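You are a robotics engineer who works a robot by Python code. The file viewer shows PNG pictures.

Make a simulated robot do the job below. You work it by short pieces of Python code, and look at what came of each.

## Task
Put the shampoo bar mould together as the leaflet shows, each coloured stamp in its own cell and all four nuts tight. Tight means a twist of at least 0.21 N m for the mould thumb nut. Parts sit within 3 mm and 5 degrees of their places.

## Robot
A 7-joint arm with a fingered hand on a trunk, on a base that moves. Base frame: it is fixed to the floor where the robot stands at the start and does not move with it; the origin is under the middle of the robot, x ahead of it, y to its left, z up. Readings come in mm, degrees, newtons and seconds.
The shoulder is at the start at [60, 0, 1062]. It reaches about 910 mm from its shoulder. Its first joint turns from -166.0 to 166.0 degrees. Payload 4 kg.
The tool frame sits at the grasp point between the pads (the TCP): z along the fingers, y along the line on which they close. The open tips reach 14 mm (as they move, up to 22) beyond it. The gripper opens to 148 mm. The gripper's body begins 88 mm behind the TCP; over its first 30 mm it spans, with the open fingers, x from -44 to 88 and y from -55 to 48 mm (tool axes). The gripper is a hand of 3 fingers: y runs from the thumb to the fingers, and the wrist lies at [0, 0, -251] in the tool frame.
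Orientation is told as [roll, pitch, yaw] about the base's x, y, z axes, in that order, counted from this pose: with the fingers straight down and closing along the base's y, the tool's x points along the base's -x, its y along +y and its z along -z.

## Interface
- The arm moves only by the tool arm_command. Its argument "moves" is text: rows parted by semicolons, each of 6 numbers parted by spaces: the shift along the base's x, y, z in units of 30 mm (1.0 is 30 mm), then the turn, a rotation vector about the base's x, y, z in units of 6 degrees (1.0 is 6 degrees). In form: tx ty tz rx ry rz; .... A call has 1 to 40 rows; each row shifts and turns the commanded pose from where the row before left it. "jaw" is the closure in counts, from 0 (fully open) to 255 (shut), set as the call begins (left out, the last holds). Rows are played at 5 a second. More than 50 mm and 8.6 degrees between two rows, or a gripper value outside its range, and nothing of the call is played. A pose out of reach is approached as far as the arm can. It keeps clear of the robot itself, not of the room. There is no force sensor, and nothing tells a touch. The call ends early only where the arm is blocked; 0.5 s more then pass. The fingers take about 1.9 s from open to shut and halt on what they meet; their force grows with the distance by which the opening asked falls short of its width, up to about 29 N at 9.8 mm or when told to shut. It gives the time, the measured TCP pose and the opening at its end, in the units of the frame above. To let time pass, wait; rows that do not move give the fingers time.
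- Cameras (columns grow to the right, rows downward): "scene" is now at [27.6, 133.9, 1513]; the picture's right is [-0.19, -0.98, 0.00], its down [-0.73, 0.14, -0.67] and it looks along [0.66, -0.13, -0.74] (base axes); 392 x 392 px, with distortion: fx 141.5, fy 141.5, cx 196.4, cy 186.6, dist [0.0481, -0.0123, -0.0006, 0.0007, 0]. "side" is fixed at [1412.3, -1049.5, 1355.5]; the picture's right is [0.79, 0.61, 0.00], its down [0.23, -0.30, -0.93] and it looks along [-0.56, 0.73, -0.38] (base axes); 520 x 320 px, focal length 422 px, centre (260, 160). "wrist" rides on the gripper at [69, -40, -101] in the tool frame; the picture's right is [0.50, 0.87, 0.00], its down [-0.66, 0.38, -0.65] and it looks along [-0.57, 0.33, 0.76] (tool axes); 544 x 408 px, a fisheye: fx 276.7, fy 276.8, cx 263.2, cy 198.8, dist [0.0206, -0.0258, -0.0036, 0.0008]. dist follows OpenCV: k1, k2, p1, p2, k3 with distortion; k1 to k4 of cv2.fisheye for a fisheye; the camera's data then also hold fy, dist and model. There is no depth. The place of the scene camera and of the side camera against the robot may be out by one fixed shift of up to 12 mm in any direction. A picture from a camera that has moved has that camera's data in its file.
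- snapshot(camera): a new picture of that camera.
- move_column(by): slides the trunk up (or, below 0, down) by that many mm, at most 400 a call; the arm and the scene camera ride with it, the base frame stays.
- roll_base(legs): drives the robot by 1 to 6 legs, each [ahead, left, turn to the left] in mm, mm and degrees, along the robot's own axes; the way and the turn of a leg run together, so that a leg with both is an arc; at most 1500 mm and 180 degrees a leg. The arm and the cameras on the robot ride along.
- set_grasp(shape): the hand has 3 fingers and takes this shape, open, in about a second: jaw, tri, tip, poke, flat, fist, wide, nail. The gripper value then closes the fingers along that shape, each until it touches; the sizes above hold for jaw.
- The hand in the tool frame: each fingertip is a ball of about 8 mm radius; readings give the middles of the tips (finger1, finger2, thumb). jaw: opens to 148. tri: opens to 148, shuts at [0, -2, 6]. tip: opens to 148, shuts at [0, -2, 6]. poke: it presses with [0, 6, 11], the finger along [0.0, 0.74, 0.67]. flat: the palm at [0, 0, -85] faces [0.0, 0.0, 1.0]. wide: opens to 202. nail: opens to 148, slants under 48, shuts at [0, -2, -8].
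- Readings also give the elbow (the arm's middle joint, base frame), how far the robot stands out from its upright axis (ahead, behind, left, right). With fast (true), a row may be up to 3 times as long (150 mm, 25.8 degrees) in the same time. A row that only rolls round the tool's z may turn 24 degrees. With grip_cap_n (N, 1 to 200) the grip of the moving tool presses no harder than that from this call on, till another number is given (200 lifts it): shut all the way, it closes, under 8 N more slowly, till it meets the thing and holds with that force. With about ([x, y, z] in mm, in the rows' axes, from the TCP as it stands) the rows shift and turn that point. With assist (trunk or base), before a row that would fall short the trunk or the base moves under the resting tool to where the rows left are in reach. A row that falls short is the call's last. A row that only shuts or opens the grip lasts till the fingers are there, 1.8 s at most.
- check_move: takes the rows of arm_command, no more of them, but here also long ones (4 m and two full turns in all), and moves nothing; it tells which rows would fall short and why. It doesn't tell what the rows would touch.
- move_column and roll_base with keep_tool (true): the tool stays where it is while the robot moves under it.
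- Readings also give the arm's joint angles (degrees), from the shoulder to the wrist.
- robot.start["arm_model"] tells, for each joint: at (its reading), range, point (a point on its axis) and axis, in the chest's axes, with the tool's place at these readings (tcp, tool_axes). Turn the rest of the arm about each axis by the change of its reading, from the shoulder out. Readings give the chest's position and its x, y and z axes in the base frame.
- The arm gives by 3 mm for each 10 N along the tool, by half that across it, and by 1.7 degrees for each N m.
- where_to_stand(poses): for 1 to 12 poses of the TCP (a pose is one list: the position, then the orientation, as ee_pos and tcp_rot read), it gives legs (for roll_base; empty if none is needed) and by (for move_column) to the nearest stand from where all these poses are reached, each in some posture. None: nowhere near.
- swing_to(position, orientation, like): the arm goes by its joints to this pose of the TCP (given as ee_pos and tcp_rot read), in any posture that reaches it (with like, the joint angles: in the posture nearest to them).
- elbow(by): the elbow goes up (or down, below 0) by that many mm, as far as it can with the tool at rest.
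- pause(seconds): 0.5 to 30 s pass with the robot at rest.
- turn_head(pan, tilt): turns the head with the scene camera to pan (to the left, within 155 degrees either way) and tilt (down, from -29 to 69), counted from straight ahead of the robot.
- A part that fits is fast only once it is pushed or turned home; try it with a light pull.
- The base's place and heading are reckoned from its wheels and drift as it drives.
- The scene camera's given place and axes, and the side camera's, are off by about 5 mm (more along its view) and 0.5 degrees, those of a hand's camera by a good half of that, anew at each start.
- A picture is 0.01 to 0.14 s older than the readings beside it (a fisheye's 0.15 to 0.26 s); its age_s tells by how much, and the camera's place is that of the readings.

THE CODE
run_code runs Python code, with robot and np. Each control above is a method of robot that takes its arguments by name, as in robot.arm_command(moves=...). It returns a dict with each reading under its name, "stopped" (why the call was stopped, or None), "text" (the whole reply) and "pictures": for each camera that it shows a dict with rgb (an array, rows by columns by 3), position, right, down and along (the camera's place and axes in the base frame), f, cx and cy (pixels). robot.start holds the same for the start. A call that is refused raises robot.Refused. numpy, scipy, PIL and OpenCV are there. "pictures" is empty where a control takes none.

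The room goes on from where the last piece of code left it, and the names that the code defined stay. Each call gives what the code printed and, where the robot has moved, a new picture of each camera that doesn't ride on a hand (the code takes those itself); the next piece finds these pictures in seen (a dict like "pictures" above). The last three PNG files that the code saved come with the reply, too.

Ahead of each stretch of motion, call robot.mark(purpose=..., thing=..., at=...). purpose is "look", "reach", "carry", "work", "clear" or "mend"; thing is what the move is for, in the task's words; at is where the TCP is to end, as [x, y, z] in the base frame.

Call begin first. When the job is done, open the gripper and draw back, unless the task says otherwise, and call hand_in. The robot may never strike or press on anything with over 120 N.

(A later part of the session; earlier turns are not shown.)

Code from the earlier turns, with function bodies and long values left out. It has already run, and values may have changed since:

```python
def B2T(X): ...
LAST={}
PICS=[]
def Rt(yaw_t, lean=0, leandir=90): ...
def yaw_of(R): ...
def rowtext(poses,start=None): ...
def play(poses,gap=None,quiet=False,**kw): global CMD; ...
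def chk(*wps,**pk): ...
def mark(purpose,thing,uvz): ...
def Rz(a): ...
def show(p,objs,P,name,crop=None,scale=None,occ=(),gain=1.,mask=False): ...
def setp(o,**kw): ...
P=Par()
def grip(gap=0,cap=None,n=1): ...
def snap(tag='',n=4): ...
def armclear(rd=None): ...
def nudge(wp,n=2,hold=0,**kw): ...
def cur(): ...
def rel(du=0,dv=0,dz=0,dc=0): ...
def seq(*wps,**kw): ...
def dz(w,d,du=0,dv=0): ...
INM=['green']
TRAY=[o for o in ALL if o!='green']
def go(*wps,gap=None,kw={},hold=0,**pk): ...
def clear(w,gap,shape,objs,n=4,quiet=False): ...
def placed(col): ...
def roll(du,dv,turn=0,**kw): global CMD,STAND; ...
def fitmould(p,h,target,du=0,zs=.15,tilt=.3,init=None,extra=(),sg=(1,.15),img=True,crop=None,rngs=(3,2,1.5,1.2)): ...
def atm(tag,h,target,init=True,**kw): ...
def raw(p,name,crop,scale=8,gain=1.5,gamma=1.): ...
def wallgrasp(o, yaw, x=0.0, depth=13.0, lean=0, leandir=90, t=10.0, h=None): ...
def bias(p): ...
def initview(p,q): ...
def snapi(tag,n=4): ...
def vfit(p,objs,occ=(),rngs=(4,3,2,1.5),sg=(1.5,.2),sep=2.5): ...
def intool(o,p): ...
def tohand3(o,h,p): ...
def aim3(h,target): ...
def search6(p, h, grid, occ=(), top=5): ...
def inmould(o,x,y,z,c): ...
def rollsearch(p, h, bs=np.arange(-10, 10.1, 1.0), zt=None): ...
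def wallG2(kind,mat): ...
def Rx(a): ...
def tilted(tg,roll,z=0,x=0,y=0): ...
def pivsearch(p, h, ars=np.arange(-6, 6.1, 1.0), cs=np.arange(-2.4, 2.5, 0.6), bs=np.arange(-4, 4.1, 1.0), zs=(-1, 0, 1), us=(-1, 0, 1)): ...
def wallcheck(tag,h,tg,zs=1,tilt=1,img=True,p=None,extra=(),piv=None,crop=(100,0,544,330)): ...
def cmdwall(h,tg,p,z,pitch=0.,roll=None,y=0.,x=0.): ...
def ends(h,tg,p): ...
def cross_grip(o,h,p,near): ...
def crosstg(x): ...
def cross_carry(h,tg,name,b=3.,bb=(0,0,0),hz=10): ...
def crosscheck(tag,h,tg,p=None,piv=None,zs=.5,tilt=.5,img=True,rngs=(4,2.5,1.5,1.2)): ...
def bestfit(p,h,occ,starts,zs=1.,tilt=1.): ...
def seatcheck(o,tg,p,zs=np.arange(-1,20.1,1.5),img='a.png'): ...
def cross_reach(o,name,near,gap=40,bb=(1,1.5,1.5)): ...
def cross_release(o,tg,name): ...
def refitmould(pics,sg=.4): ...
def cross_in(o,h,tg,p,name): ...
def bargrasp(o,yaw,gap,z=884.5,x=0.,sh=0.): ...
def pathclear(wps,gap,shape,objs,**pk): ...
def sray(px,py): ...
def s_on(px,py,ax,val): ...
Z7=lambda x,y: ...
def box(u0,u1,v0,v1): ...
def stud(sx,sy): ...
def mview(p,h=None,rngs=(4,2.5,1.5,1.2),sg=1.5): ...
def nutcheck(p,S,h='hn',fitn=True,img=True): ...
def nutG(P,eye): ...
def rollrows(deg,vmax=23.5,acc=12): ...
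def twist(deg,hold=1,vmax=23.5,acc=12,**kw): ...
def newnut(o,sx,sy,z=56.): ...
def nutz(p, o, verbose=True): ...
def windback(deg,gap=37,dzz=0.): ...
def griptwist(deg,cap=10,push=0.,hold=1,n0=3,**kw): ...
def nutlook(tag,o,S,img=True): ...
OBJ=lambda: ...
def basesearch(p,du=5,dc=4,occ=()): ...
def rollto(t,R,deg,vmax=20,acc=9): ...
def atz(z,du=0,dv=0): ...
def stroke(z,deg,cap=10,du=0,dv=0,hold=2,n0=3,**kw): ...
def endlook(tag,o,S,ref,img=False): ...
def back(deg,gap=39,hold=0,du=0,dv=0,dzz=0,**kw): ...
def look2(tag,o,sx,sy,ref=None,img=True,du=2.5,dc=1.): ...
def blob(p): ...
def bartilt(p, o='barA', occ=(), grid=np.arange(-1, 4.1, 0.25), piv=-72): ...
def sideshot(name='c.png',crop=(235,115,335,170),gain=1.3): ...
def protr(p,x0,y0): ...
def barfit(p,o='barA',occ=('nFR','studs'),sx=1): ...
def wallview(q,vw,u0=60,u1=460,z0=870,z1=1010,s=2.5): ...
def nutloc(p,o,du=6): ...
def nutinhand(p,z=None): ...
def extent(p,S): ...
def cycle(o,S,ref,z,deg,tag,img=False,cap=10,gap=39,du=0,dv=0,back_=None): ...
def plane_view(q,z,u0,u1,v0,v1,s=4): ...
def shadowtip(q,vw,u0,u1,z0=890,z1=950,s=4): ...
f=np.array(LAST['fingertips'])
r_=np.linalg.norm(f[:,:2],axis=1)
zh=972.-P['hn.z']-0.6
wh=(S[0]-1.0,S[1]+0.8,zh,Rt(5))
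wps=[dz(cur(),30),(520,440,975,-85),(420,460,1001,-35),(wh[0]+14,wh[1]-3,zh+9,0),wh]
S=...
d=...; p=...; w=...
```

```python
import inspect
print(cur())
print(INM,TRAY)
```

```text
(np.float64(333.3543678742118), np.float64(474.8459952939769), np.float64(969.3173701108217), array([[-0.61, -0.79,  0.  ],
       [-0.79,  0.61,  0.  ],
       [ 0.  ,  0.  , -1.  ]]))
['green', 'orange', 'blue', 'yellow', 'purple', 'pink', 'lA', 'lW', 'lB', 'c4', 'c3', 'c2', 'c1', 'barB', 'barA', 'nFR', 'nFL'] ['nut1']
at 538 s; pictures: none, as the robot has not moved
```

```python
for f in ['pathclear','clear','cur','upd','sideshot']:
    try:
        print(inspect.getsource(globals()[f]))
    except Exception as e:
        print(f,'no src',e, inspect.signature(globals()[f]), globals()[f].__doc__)
p=PICS[189] if isinstance(PICS,(list,dict)) else None
print(type(PICS), p['id'])
show(p,['base','studs','strip']+INM,P,'a.png',crop=(60,0,480,320),gain=1.5)
```

```text
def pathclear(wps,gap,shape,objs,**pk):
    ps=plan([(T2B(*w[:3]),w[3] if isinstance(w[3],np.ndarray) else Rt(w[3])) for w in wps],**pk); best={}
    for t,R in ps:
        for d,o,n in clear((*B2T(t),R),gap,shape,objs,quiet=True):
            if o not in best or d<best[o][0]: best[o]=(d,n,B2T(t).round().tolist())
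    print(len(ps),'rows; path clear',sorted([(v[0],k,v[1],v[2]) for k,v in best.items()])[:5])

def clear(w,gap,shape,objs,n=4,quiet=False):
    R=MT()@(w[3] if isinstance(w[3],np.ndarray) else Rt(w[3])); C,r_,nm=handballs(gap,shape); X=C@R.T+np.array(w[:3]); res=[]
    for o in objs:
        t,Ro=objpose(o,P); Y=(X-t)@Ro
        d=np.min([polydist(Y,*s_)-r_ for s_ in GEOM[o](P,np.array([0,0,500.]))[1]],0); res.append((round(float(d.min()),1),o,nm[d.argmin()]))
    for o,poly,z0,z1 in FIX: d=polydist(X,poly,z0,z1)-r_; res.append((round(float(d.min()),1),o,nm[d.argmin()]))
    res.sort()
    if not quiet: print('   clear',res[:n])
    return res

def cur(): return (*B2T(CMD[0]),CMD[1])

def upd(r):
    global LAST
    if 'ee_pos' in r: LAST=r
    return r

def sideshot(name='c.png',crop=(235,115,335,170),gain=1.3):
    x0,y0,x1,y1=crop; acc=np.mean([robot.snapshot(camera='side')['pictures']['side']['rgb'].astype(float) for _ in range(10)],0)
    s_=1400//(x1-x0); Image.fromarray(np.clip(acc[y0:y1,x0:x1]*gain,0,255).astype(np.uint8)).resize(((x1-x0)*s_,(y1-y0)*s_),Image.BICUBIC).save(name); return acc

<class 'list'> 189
at 538 s; pictures: a.png
```

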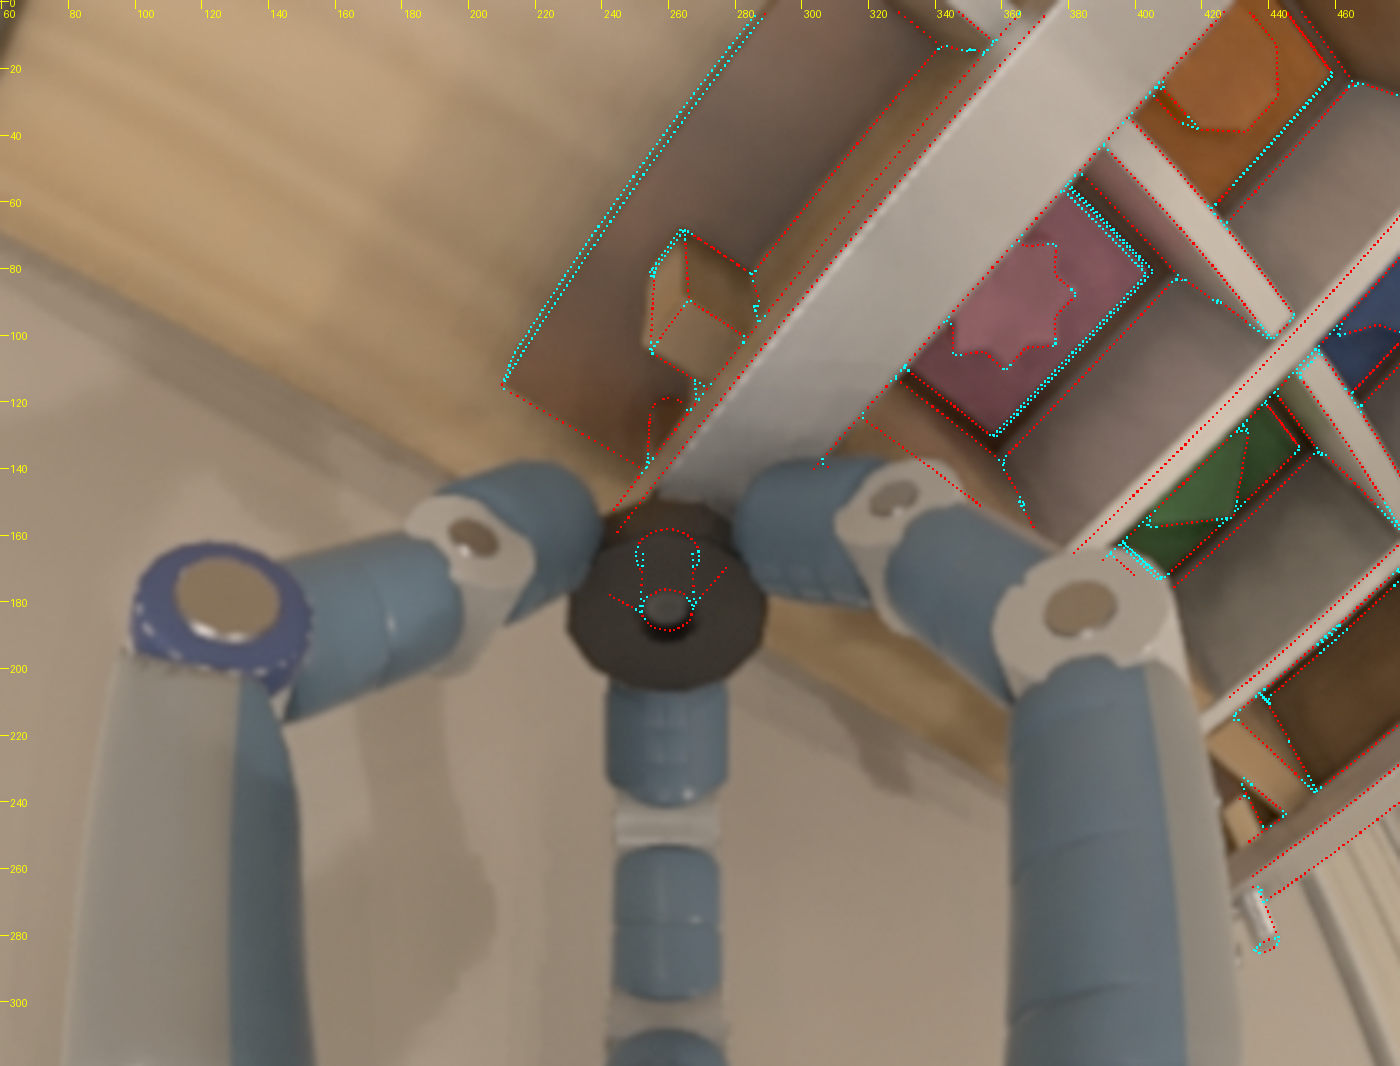

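```python
S=stud(1,1); print(S)
for y in (65,60,30,0,-30,-60,-90,-120,-145,-148):
    print(y, clear((*cur()[:3],y),30,'jaw',[],quiet=True)[:2], clear((*cur()[:3],y),38,'jaw',[],quiet=True)[:1])
mark('work','thumb nut 3 (back right)',cur()[:3])
twist(-150,hold=3)
TOT=150
p,off,g=look2('BR1','nBR',1,1)
print(extent(p,stud(1,1)))
```

```text
[334.79 476.34 899.52]
65 [(14.8, 'WALL', 'f2.0'), (175.9, 'rim', 'f0.2')] [(13.2, 'WALL', 'f2.0')]
60 [(16.9, 'WALL', 'f2.0'), (178.2, 'rim', 'f0.2')] [(15.4, 'WALL', 'f2.0')]
30 [(25.2, 'WALL', 'body-95'), (171.1, 'rim', 'f2.2')] [(25.2, 'WALL', 'body-95')]
0 [(16.9, 'WALL', 'f1.0'), (157.1, 'leaftop', 'cam')] [(15.4, 'WALL', 'f1.0')]
-30 [(9.9, 'WALL', 'f1.0'), (145.6, 'leaftop', 'cam')] [(8.1, 'WALL', 'f1.0')]
-60 [(16.9, 'WALL', 'f1.0'), (157.1, 'leaftop', 'cam')] [(15.4, 'WALL', 'f1.0')]
-90 [(25.3, 'WALL', 'body-95'), (166.7, 'rim', 'f1.1')] [(25.3, 'WALL', 'body-95')]
-120 [(16.9, 'WALL', 'f0.0'), (162.2, 'rim', 'f1.1')] [(15.4, 'WALL', 'f0.0')]
-145 [(10.1, 'WALL', 'f0.0'), (165.3, 'rim', 'f1.1')] [(8.3, 'WALL', 'f0.0')]
-148 [(9.9, 'WALL', 'f0.0'), (166.1, 'rim', 'f1.1')] [(8.1, 'WALL', 'f0.0')]
t 540.1 cmd [333.4 474.8 969.3] yaw -145.0 err [ 0.4 -0.8  0.5] [ 0.42 -0.07  0.1 ] gap 27.0 q [-0.6, 68.7, -37.0, 37.8, 34.6, 79.9, 50.3]  
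  pic 190 BR1 n 5 track err [ 0.6 -0.8  0.7] [ 0.4  -0.1   0.12]
   base [237.86 379.24  -0.2 ] score 0.62
   nBR pic 190: gap to bar 3.74  c 22.9  in-hand c -12.2  z in hand -17.07 score 0.67
   tcp-stud [-1.94 -0.55] z 970.57 [[18.1, 10.1, 6.2], [-17.5, 11.3, 5.2], [-0.2, -19.0, 5.3]]
(np.float64(10.29), -1.5)
at 540 s; pictures: scene, side, a.png
```

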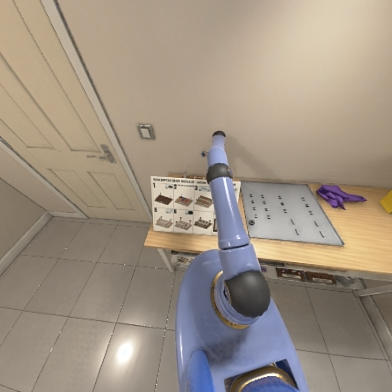

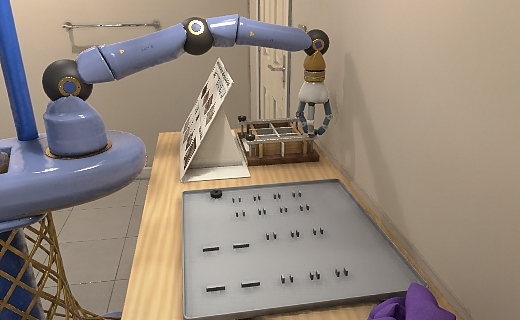

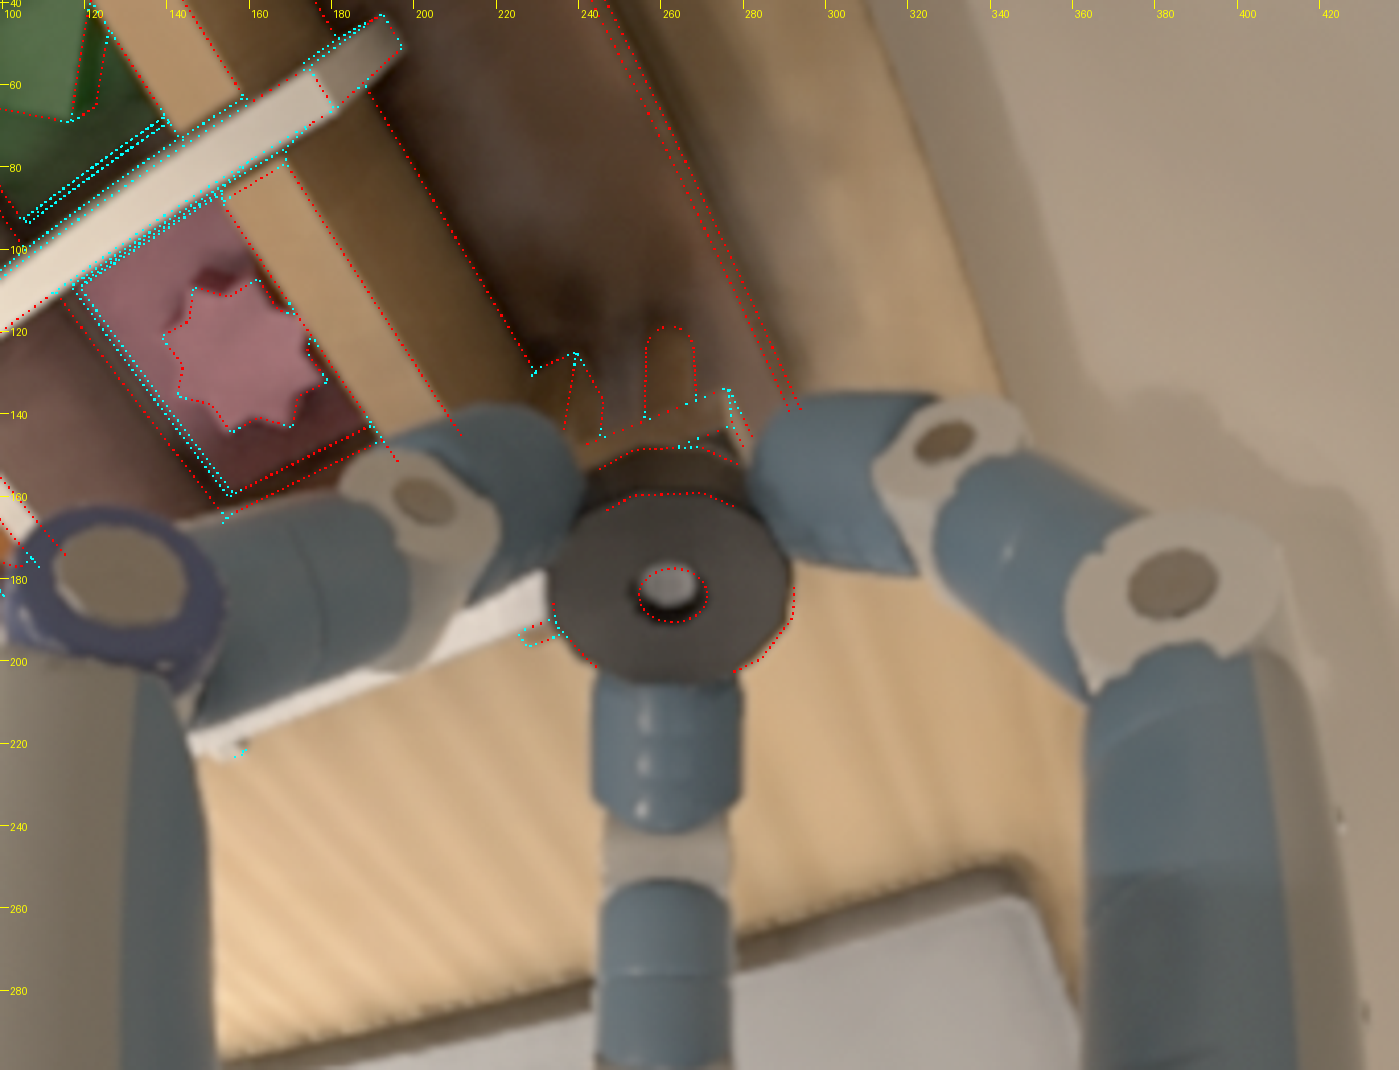

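```python
INM.append('nBR'); refBR=p; S=stud(1,1)
def cyc(o,ref,z,deg,tag,S,img=False,gap=38,cap=10,**k):
    global TOT
    p,ok=cycle(o,S,ref,z,deg,tag,img=img,gap=gap,cap=cap,**k); TOT+=deg
    f=np.array(LAST['fingertips']); r_=np.linalg.norm(f[:,:2],axis=1)
    print('   TOT',TOT); return p,(r_.max()-r_.min()<3.2)
p,ok=cyc('nBR',refBR,969.8,205,'BR2',S,img=True,du=0.4)
if ok: p,ok=cyc('nBR',refBR,969.6,205,'BR3',S,img=True)
```

```text
t 544.2 cmd [333.8 474.8 969.3] yaw 60.0 err [ 1.6 -0.4 -0.9] [-0.21  0.24  0.1 ] gap 37.1 q [7.0, 66.8, -12.3, 35.3, 11.7, 78.9, -147.5]  
t 548.4 cmd [333.8 474.8 969.8] yaw -145.0 err [ 0.7  0.6 -1.4] [ 0.22  0.03 -0.3 ] gap 24.1 q [-0.3, 69.0, -37.8, 36.6, 35.5, 80.9, 50.6]  
  pic 191 BR2 n 5 track err [ 1.   0.8 -0.5] [ 0.26  0.09 -0.28]
   nBR pic 191: gap to bar 2.45  c 27.6  in-hand c -7.2  z in hand -17.22 score 0.65
   view [ 1.02 -1.35  0.1   0.14] tcp-stud [-1.38  0.6 ] z 969.44 [[16.9, 8.3, 5.6], [-16.7, 9.9, 6.1], [-0.2, -19.6, 6.3]]
   extent (np.float64(10.79), -1.5) finger radii [18.8 19.4 19.6]
   TOT 355
t 552.3 cmd [333.8 474.8 969.8] yaw 60.0 err [ 0.7 -0.2 -0.6] [-0.31  0.06 -0.  ] gap 37.6 q [7.8, 66.7, -9.6, 35.4, 9.0, 78.6, -146.6]  
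t 556.3 cmd [333.8 474.8 969.6] yaw -145.0 err [ 1.1 -0.6 -0.3] [0.02 0.14 0.  ] gap 24.8 q [-0.6, 69.6, -39.1, 36.7, 36.9, 81.0, 50.0]  
  pic 192 BR3 n 5 track err [ 0.8 -0.4 -1. ] [0.04 0.14 0.  ]
   nBR pic 192: gap to bar 1.68  c 0.5  in-hand c -4.6  z in hand -17.85 score 0.68
   view [ 0.81 -0.71  0.69  0.13] tcp-stud [-1.76  0.09] z 969.30 [[18.2, 9.0, 5.7], [-16.1, 11.9, 6.1], [0.4, -20.0, 6.2]]
   extent (np.float64(11.01), -1.6) finger radii [20.3 20.  20. ]
   TOT 560
at 556 s; pictures: scene, side, a.png, b.png
```

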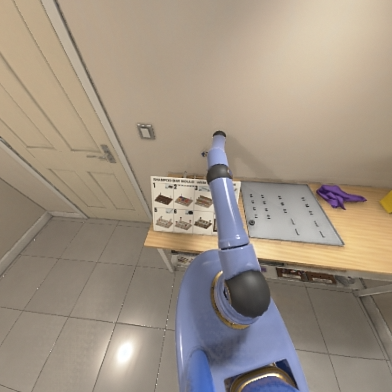

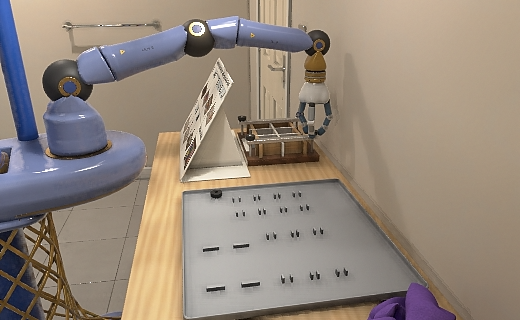

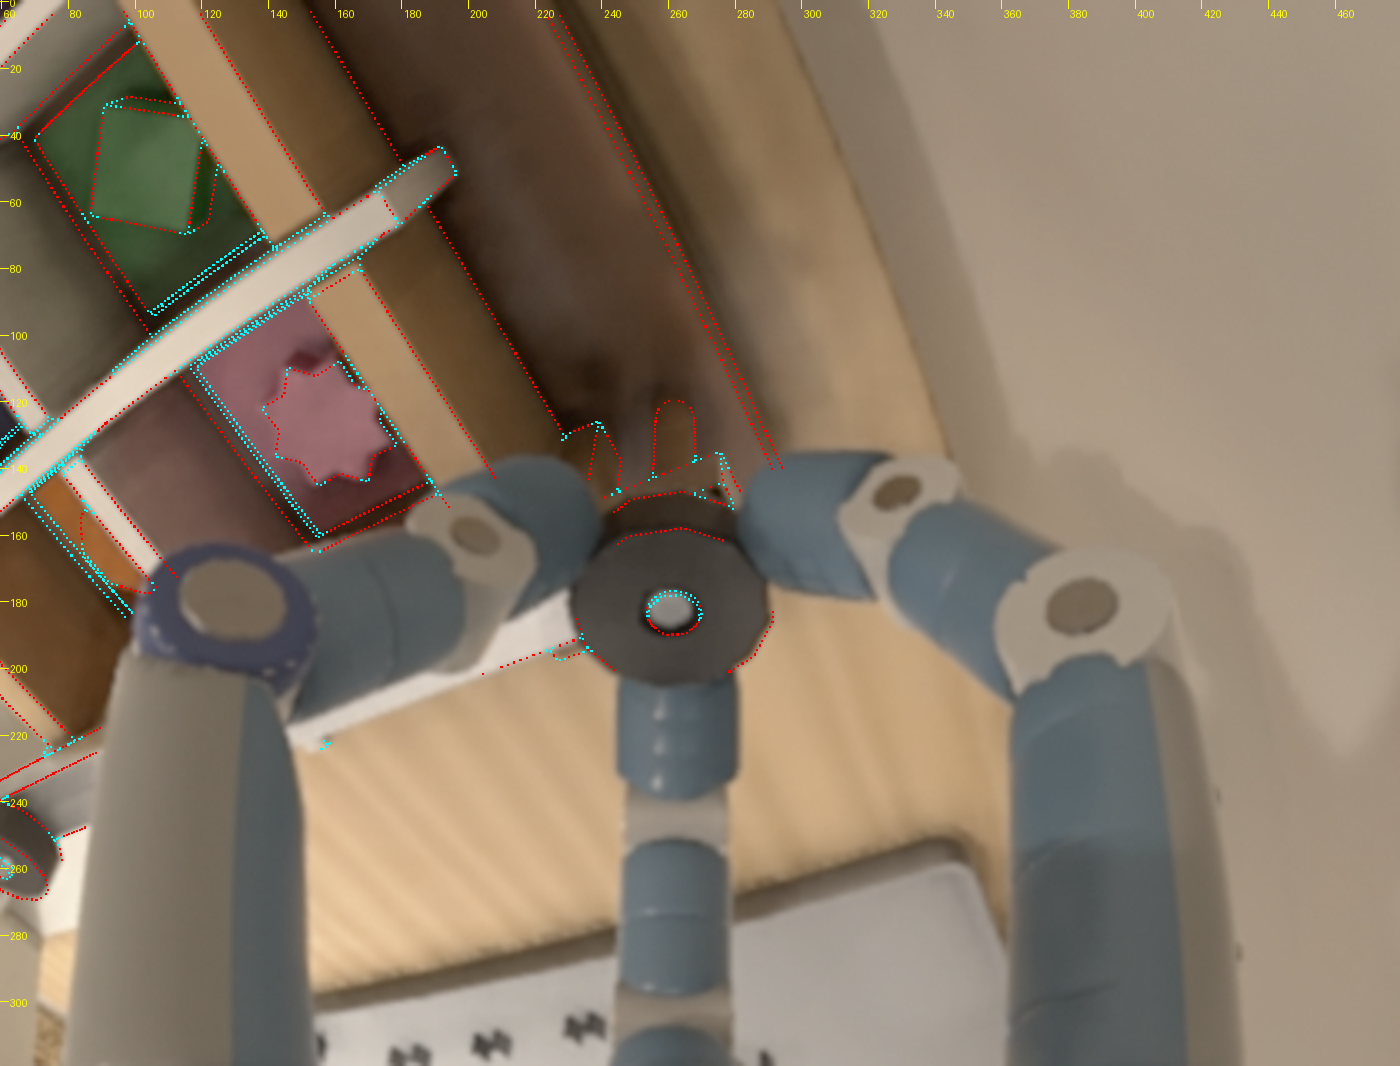

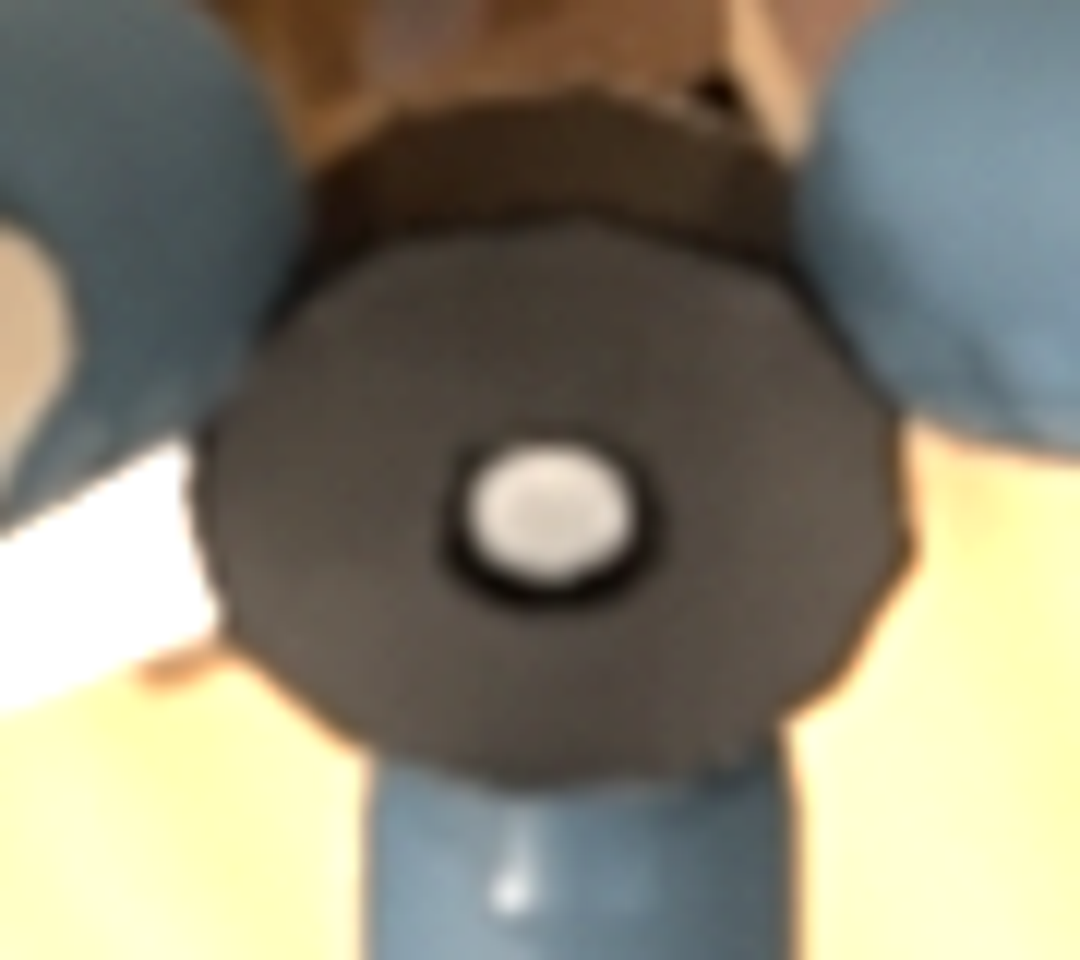

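```python
for i in range(3):
    p,ok=cyc('nBR',refBR,969.5,205,'BR%d'%(4+i),S,img=(i==2))
    if not ok: break
```

```text
t 560.1 cmd [333.8 474.8 969.6] yaw 60.0 err [-0.8 -1.3  0.5] [-0.45  0.03  0.2 ] gap 35.4 q [7.8, 66.9, -9.5, 34.6, 9.0, 79.3, -146.7]  
t 564.3 cmd [333.8 474.8 969.5] yaw -145.0 err [ 0.9  0.  -0.3] [ 0.14 -0.02 -0.  ] gap 25.5 q [0.1, 69.0, -36.0, 36.5, 33.8, 80.6, 50.9]  
  pic 193 BR4 n 5 track err [ 0.9  0.2 -0.6] [ 0.12 -0.01 -0.  ]
   nBR pic 193: gap to bar 0.60  c 11.2  in-hand c 6.0  z in hand -18.39 score 0.66
   view [ 1.09 -0.81 -0.13  0.23] tcp-stud [-1.46  0.58] z 968.76 [[17.6, 8.8, 6.3], [-16.7, 9.8, 6.6], [0.1, -21.2, 5.3]]
   extent (np.float64(11.05), -1.6) finger radii [19.7 19.4 21.2]
   TOT 765
t 568.2 cmd [333.8 474.8 969.5] yaw 60.0 err [ 0.9 -0.6  0. ] [-0.15 -0.26  0.1 ] gap 38.4 q [7.6, 66.5, -10.0, 35.4, 9.2, 78.9, -146.8]  
t 572.2 cmd [333.8 474.8 969.5] yaw -145.0 err [-0.2 -0.2 -0.2] [ 0.08  0.06 -0.2 ] gap 24.3 q [0.2, 69.0, -35.8, 36.3, 33.7, 80.8, 51.2]  
  pic 194 BR5 n 5 track err [ 0.1 -0.1 -0.2] [ 0.05  0.08 -0.19]
   nBR pic 194: gap to bar -0.08  c 13.1  in-hand c 8.0  z in hand -19.67 score 0.65
   view [ 1.23 -0.52  0.08  0.25] tcp-stud [-2.04  0.52] z 969.36 [[16.3, 10.6, 5.8], [-17.6, 9.8, 5.7], [0.3, -20.7, 6.2]]
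   extent (np.float64(10.84), -2.1) finger radii [19.4 20.1 20.7]
   TOT 970
t 576.0 cmd [333.8 474.8 969.5] yaw 60.0 err [ 0.1 -2.   0.4] [-0.45  0.03  0.1 ] gap 36.8 q [7.6, 66.8, -10.3, 34.9, 9.7, 79.2, -146.9]  
t 580.3 cmd [333.8 474.8 969.5] yaw -145.0 err [-1.2  0.1 -1.4] [ 0.2  -0.11  0.1 ] gap 24.4 q [-0.1, 69.1, -36.5, 36.6, 34.3, 80.5, 50.7]  
  pic 195 BR6 n 5 track err [ 0.1  0.2 -1.1] [ 0.17 -0.05  0.1 ]
   nBR pic 195: gap to bar -0.11  c 26.7  in-hand c -8.6  z in hand -19.43 score 0.65
   view [ 1.28 -0.73  0.67  0.18] tcp-stud [-2.05  0.6 ] z 969.09 [[17.4, 9.8, 6.2], [-16.7, 10.7, 5.0], [0.4, -20.3, 5.2]]
   extent (np.float64(10.9), -2.1) finger radii [20.  19.8 20.3]
   TOT 1175
at 580 s; pictures: scene, side, a.png, b.png
```

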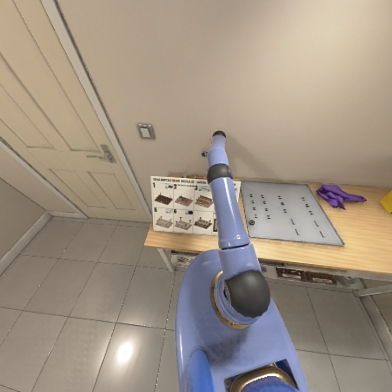

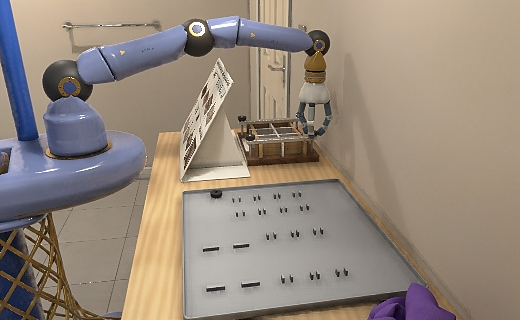

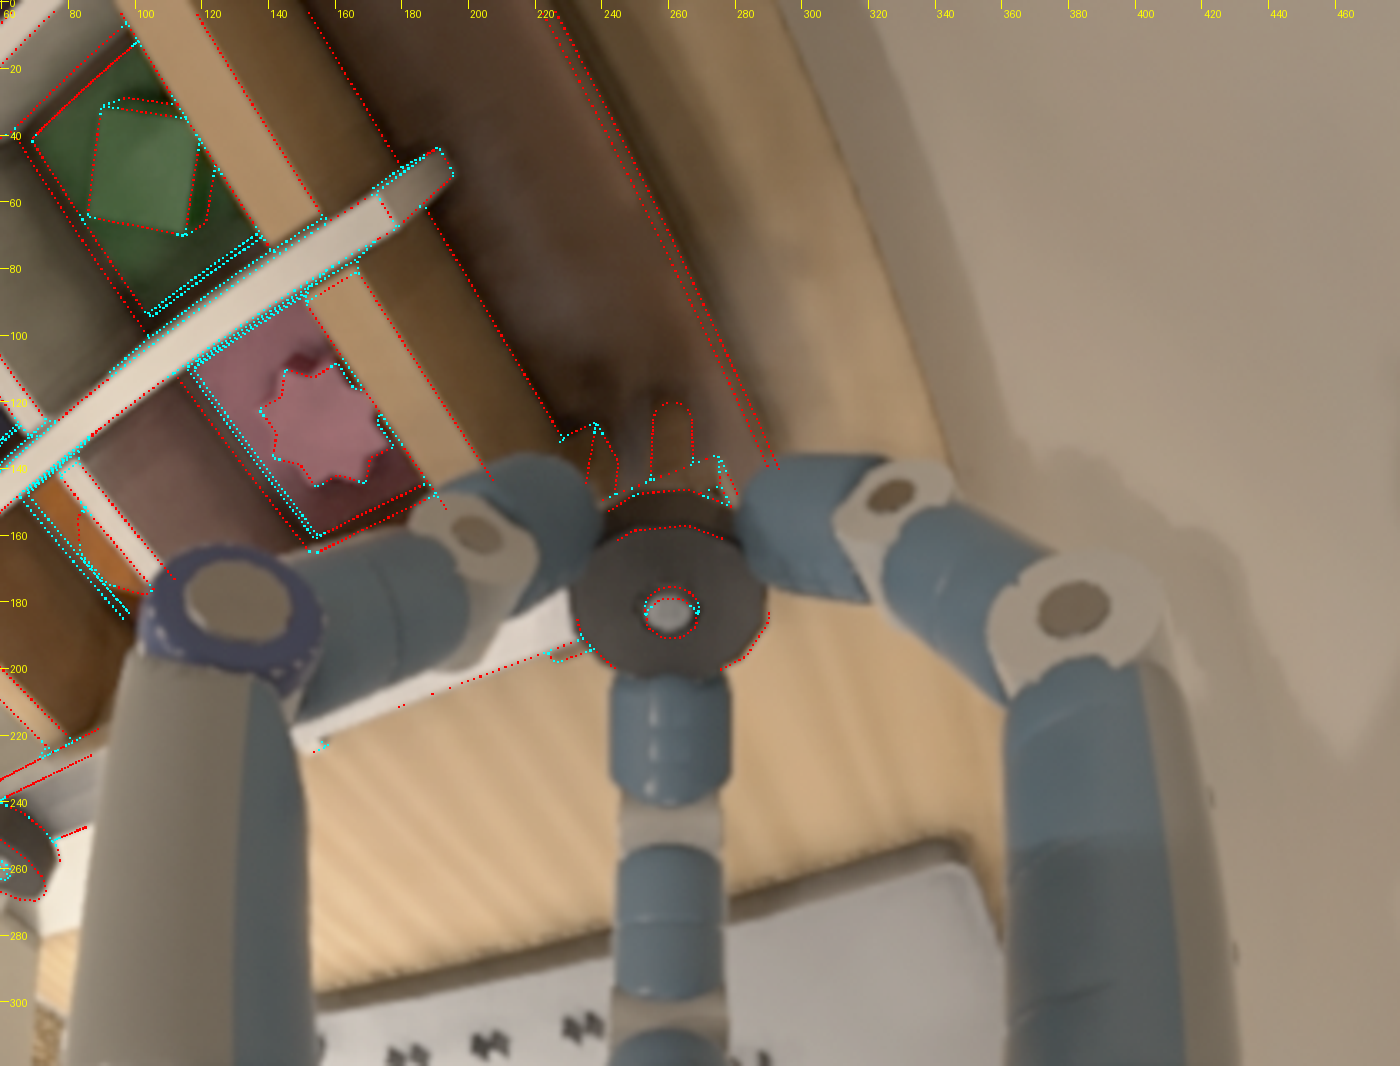

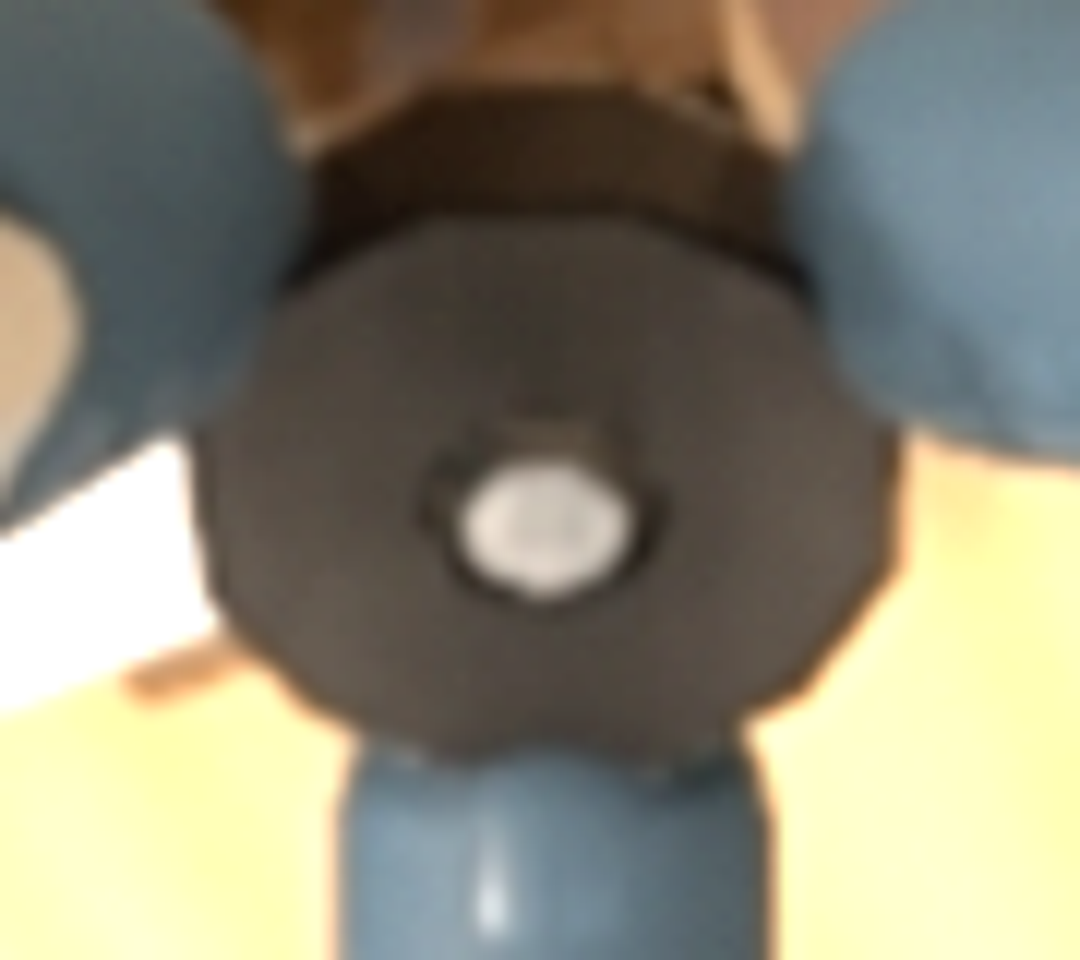

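```python
p,ok=cyc('nBR',refBR,969.4,205,'BR7',S,img=True)
print({k:round(v,2) for k,v in P.items() if k.startswith('bar.') or k.startswith('barA') or k.startswith('nut.') or k.startswith('nt.')})
```

```text
t 584.2 cmd [333.8 474.8 969.5] yaw 60.0 err [-1.  -0.9 -0.8] [0.1  0.17 0.2 ] gap 37.3 q [7.3, 66.3, -10.9, 36.1, 10.2, 78.2, -147.3]  
t 588.2 cmd [333.8 474.8 969.4] yaw -145.0 err [ 0.4 -0.1 -1.6] [ 0.11 -0.16  0.1 ] gap 24.9 q [-0.1, 69.1, -36.7, 36.3, 34.4, 80.9, 50.9]  
  pic 196 BR7 n 5 track err [ 0.3  0.5 -1.2] [ 0.13 -0.12  0.04]
   nBR pic 196: gap to bar -0.44  c 2.8  in-hand c -2.5  z in hand -19.76 score 0.67
   view [ 1.25 -1.47  0.9   0.19] tcp-stud [-1.9   0.16] z 969.08 [[17.2, 10.2, 6.5], [-18.0, 10.1, 4.9], [0.5, -20.1, 5.6]]
   extent (np.float64(15.49), -1.8) finger radii [20.  20.6 20.1]
   TOT 1380
{'bar.l': 212.69, 'bar.w': 18.15, 'bar.t': 9.84, 'bar.hs': 189.0, 'bar.hr': 5.2, 'nut.r': 14.88, 'nut.t': 13.8, 'nut.hr': 4.1, 'barA.u': 98.63, 'barA.v': 0.96, 'barA.c': 90.11, 'barA.z': 40.87, 'barA.a': 0.22, 'barA.b': 0.82, 'nut.z0': 3.8}
at 588 s; pictures: scene, side, a.png, b.png
```

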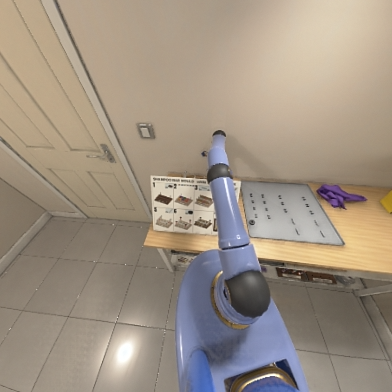

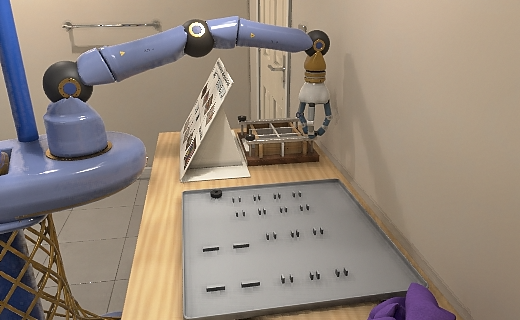

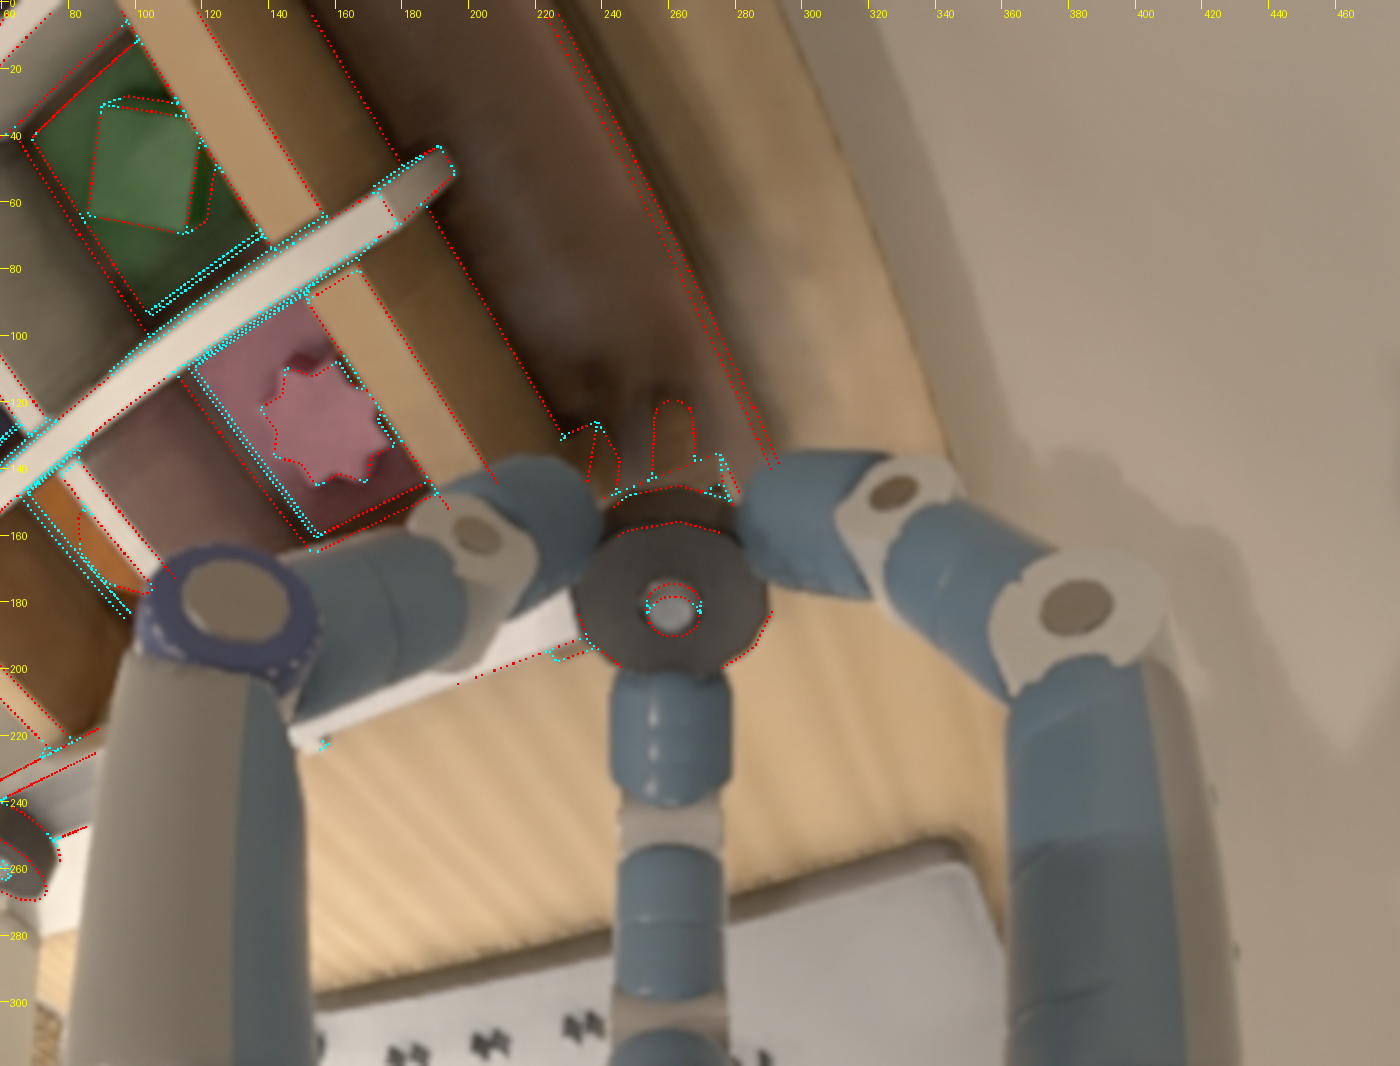

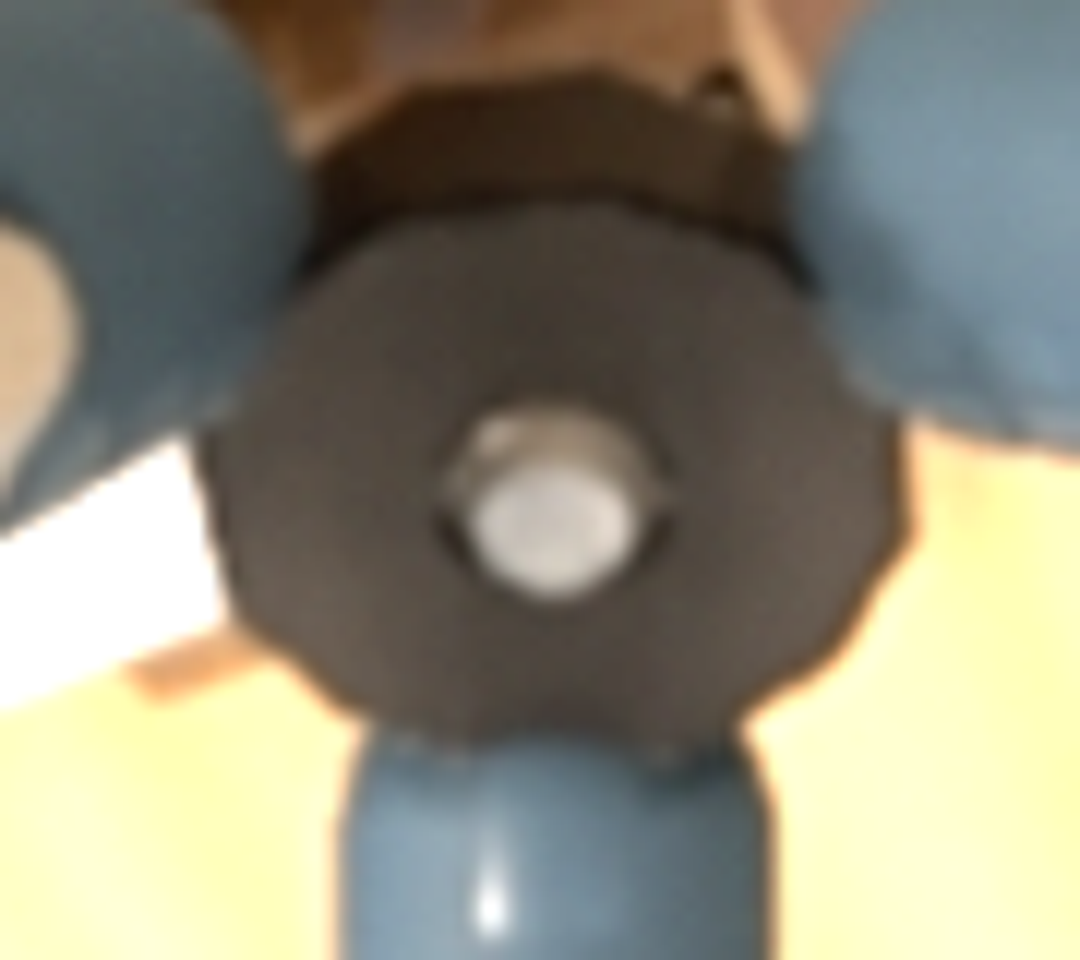

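```python
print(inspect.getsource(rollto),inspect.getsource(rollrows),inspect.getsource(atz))
def backlow(deg,z,ramp=45,gap=38,du=0,dv=0,hold=0,vmax=23.5,acc=12):
    t,R=CMD; A=list(rollrows(deg,vmax,acc)); t1=atz(z,du,dv); ps=[(t,R),(t,R)]
    for a in A:
        f=float(np.clip((a-(deg-ramp))/ramp,0,1)); ps.append((t+(t1-t)*f,Rz(a)@R))
    return ps
ps=backlow(143,966.9)
print([(round(yaw_of(R),1),round(B2T(t)[2],1)) for t,R in ps])
print(rowtext(ps))
print(robot.check_move(moves=rowtext(ps))['text'][:300])
```

```text
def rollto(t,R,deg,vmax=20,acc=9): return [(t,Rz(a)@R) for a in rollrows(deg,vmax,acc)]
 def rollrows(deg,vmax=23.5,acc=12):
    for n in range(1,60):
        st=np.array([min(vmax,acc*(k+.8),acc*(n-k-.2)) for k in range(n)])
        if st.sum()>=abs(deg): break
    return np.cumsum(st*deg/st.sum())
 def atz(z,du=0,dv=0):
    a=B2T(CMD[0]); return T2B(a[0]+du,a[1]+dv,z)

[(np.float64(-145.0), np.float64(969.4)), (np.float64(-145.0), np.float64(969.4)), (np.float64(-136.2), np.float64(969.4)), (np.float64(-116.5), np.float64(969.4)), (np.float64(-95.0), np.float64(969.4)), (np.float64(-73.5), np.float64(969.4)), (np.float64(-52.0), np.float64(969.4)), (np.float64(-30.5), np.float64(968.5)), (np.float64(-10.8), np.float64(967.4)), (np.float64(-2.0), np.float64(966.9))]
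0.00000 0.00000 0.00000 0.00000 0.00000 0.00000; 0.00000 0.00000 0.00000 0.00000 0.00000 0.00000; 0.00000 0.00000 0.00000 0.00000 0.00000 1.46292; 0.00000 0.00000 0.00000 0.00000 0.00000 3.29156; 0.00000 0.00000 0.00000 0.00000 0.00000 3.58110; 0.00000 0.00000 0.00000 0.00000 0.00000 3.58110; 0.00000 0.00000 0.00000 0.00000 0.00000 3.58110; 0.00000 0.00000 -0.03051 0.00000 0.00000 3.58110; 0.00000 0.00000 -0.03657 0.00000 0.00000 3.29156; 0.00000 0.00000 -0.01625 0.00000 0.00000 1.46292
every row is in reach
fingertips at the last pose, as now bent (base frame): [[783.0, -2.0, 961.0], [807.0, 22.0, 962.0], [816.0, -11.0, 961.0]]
at 588 s; pictures: scene, side
```

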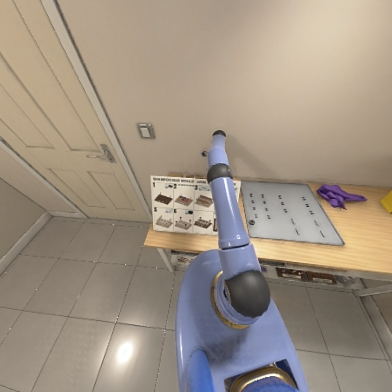

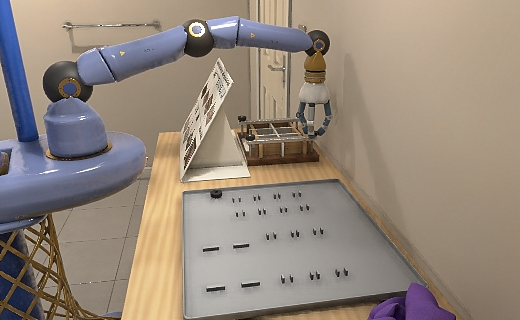

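```python
def backlow2(deg,z,gap=38,du=0,dv=0):
    try: return play(backlow(deg,z,du=du,dv=dv),gap)
    except robot.Refused as e:
        print('refused',e); t,R=CMD; A=list(rollrows(deg-6,23.5,12)); t1=atz(z,du,dv)
        return play([(t,R),(t,R)]+[(t,Rz(a)@R) for a in A]+[(t1,Rz(deg)@R)],gap)
def tors(f=None):
    f=np.array(LAST['fingertips'] if f is None else f); a=np.degrees(np.arctan2(f[:,1],f[:,0]))-np.array([30,150,-90]); return a.round(1),round(float(a.mean()),1),np.linalg.norm(f[:,:2],axis=1).round(1)
backlow2(143,966.9)
stroke(966.9,-56,cap=14,hold=3,vmax=14,acc=8)
TOT+=56
p,off,g=look2('BR8','nBR',1,1); print(tors(),extent(p,stud(1,1)))
raw(p,'b.png',(215,140,305,220),12,2.2,1)
```

```text
t 591.5 cmd [333.8 474.8 966.9] yaw -2.0 err [ 1.2  0.4 -0.6] [-0.09  0.3   0.3 ] gap 36.5 q [5.6, 66.9, -17.1, 36.1, 16.3, 78.5, -87.4]  
t 595.4 cmd [333.8 474.8 966.9] yaw -58.0 err [ 1.4  0.2 -0.8] [ 0.06  0.28 -0.  ] gap 25.2 q [2.2, 67.5, -27.7, 37.4, 26.3, 78.7, -34.4]  
  pic 197 BR8 n 5 track err [ 0.7 -0.3  0.1] [0.1  0.31 0.11]
   base [238.14 380.31  -0.17] score 0.59
   nBR pic 197: gap to bar 0.27  c 10.5  in-hand c 8.4  z in hand -17.96 score 0.62
   tcp-stud [-1.65 -1.19] z 968.00 [[14.8, 9.2, 4.2], [-16.8, 9.2, 3.3], [0.2, -17.4, 5.2]]
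(array([1.9, 1.3, 0.7]), 1.3, array([17.4, 19.2, 17.4])) (np.float64(16.15), -1.8)
at 595 s; pictures: scene, side, a.png, b.png
```

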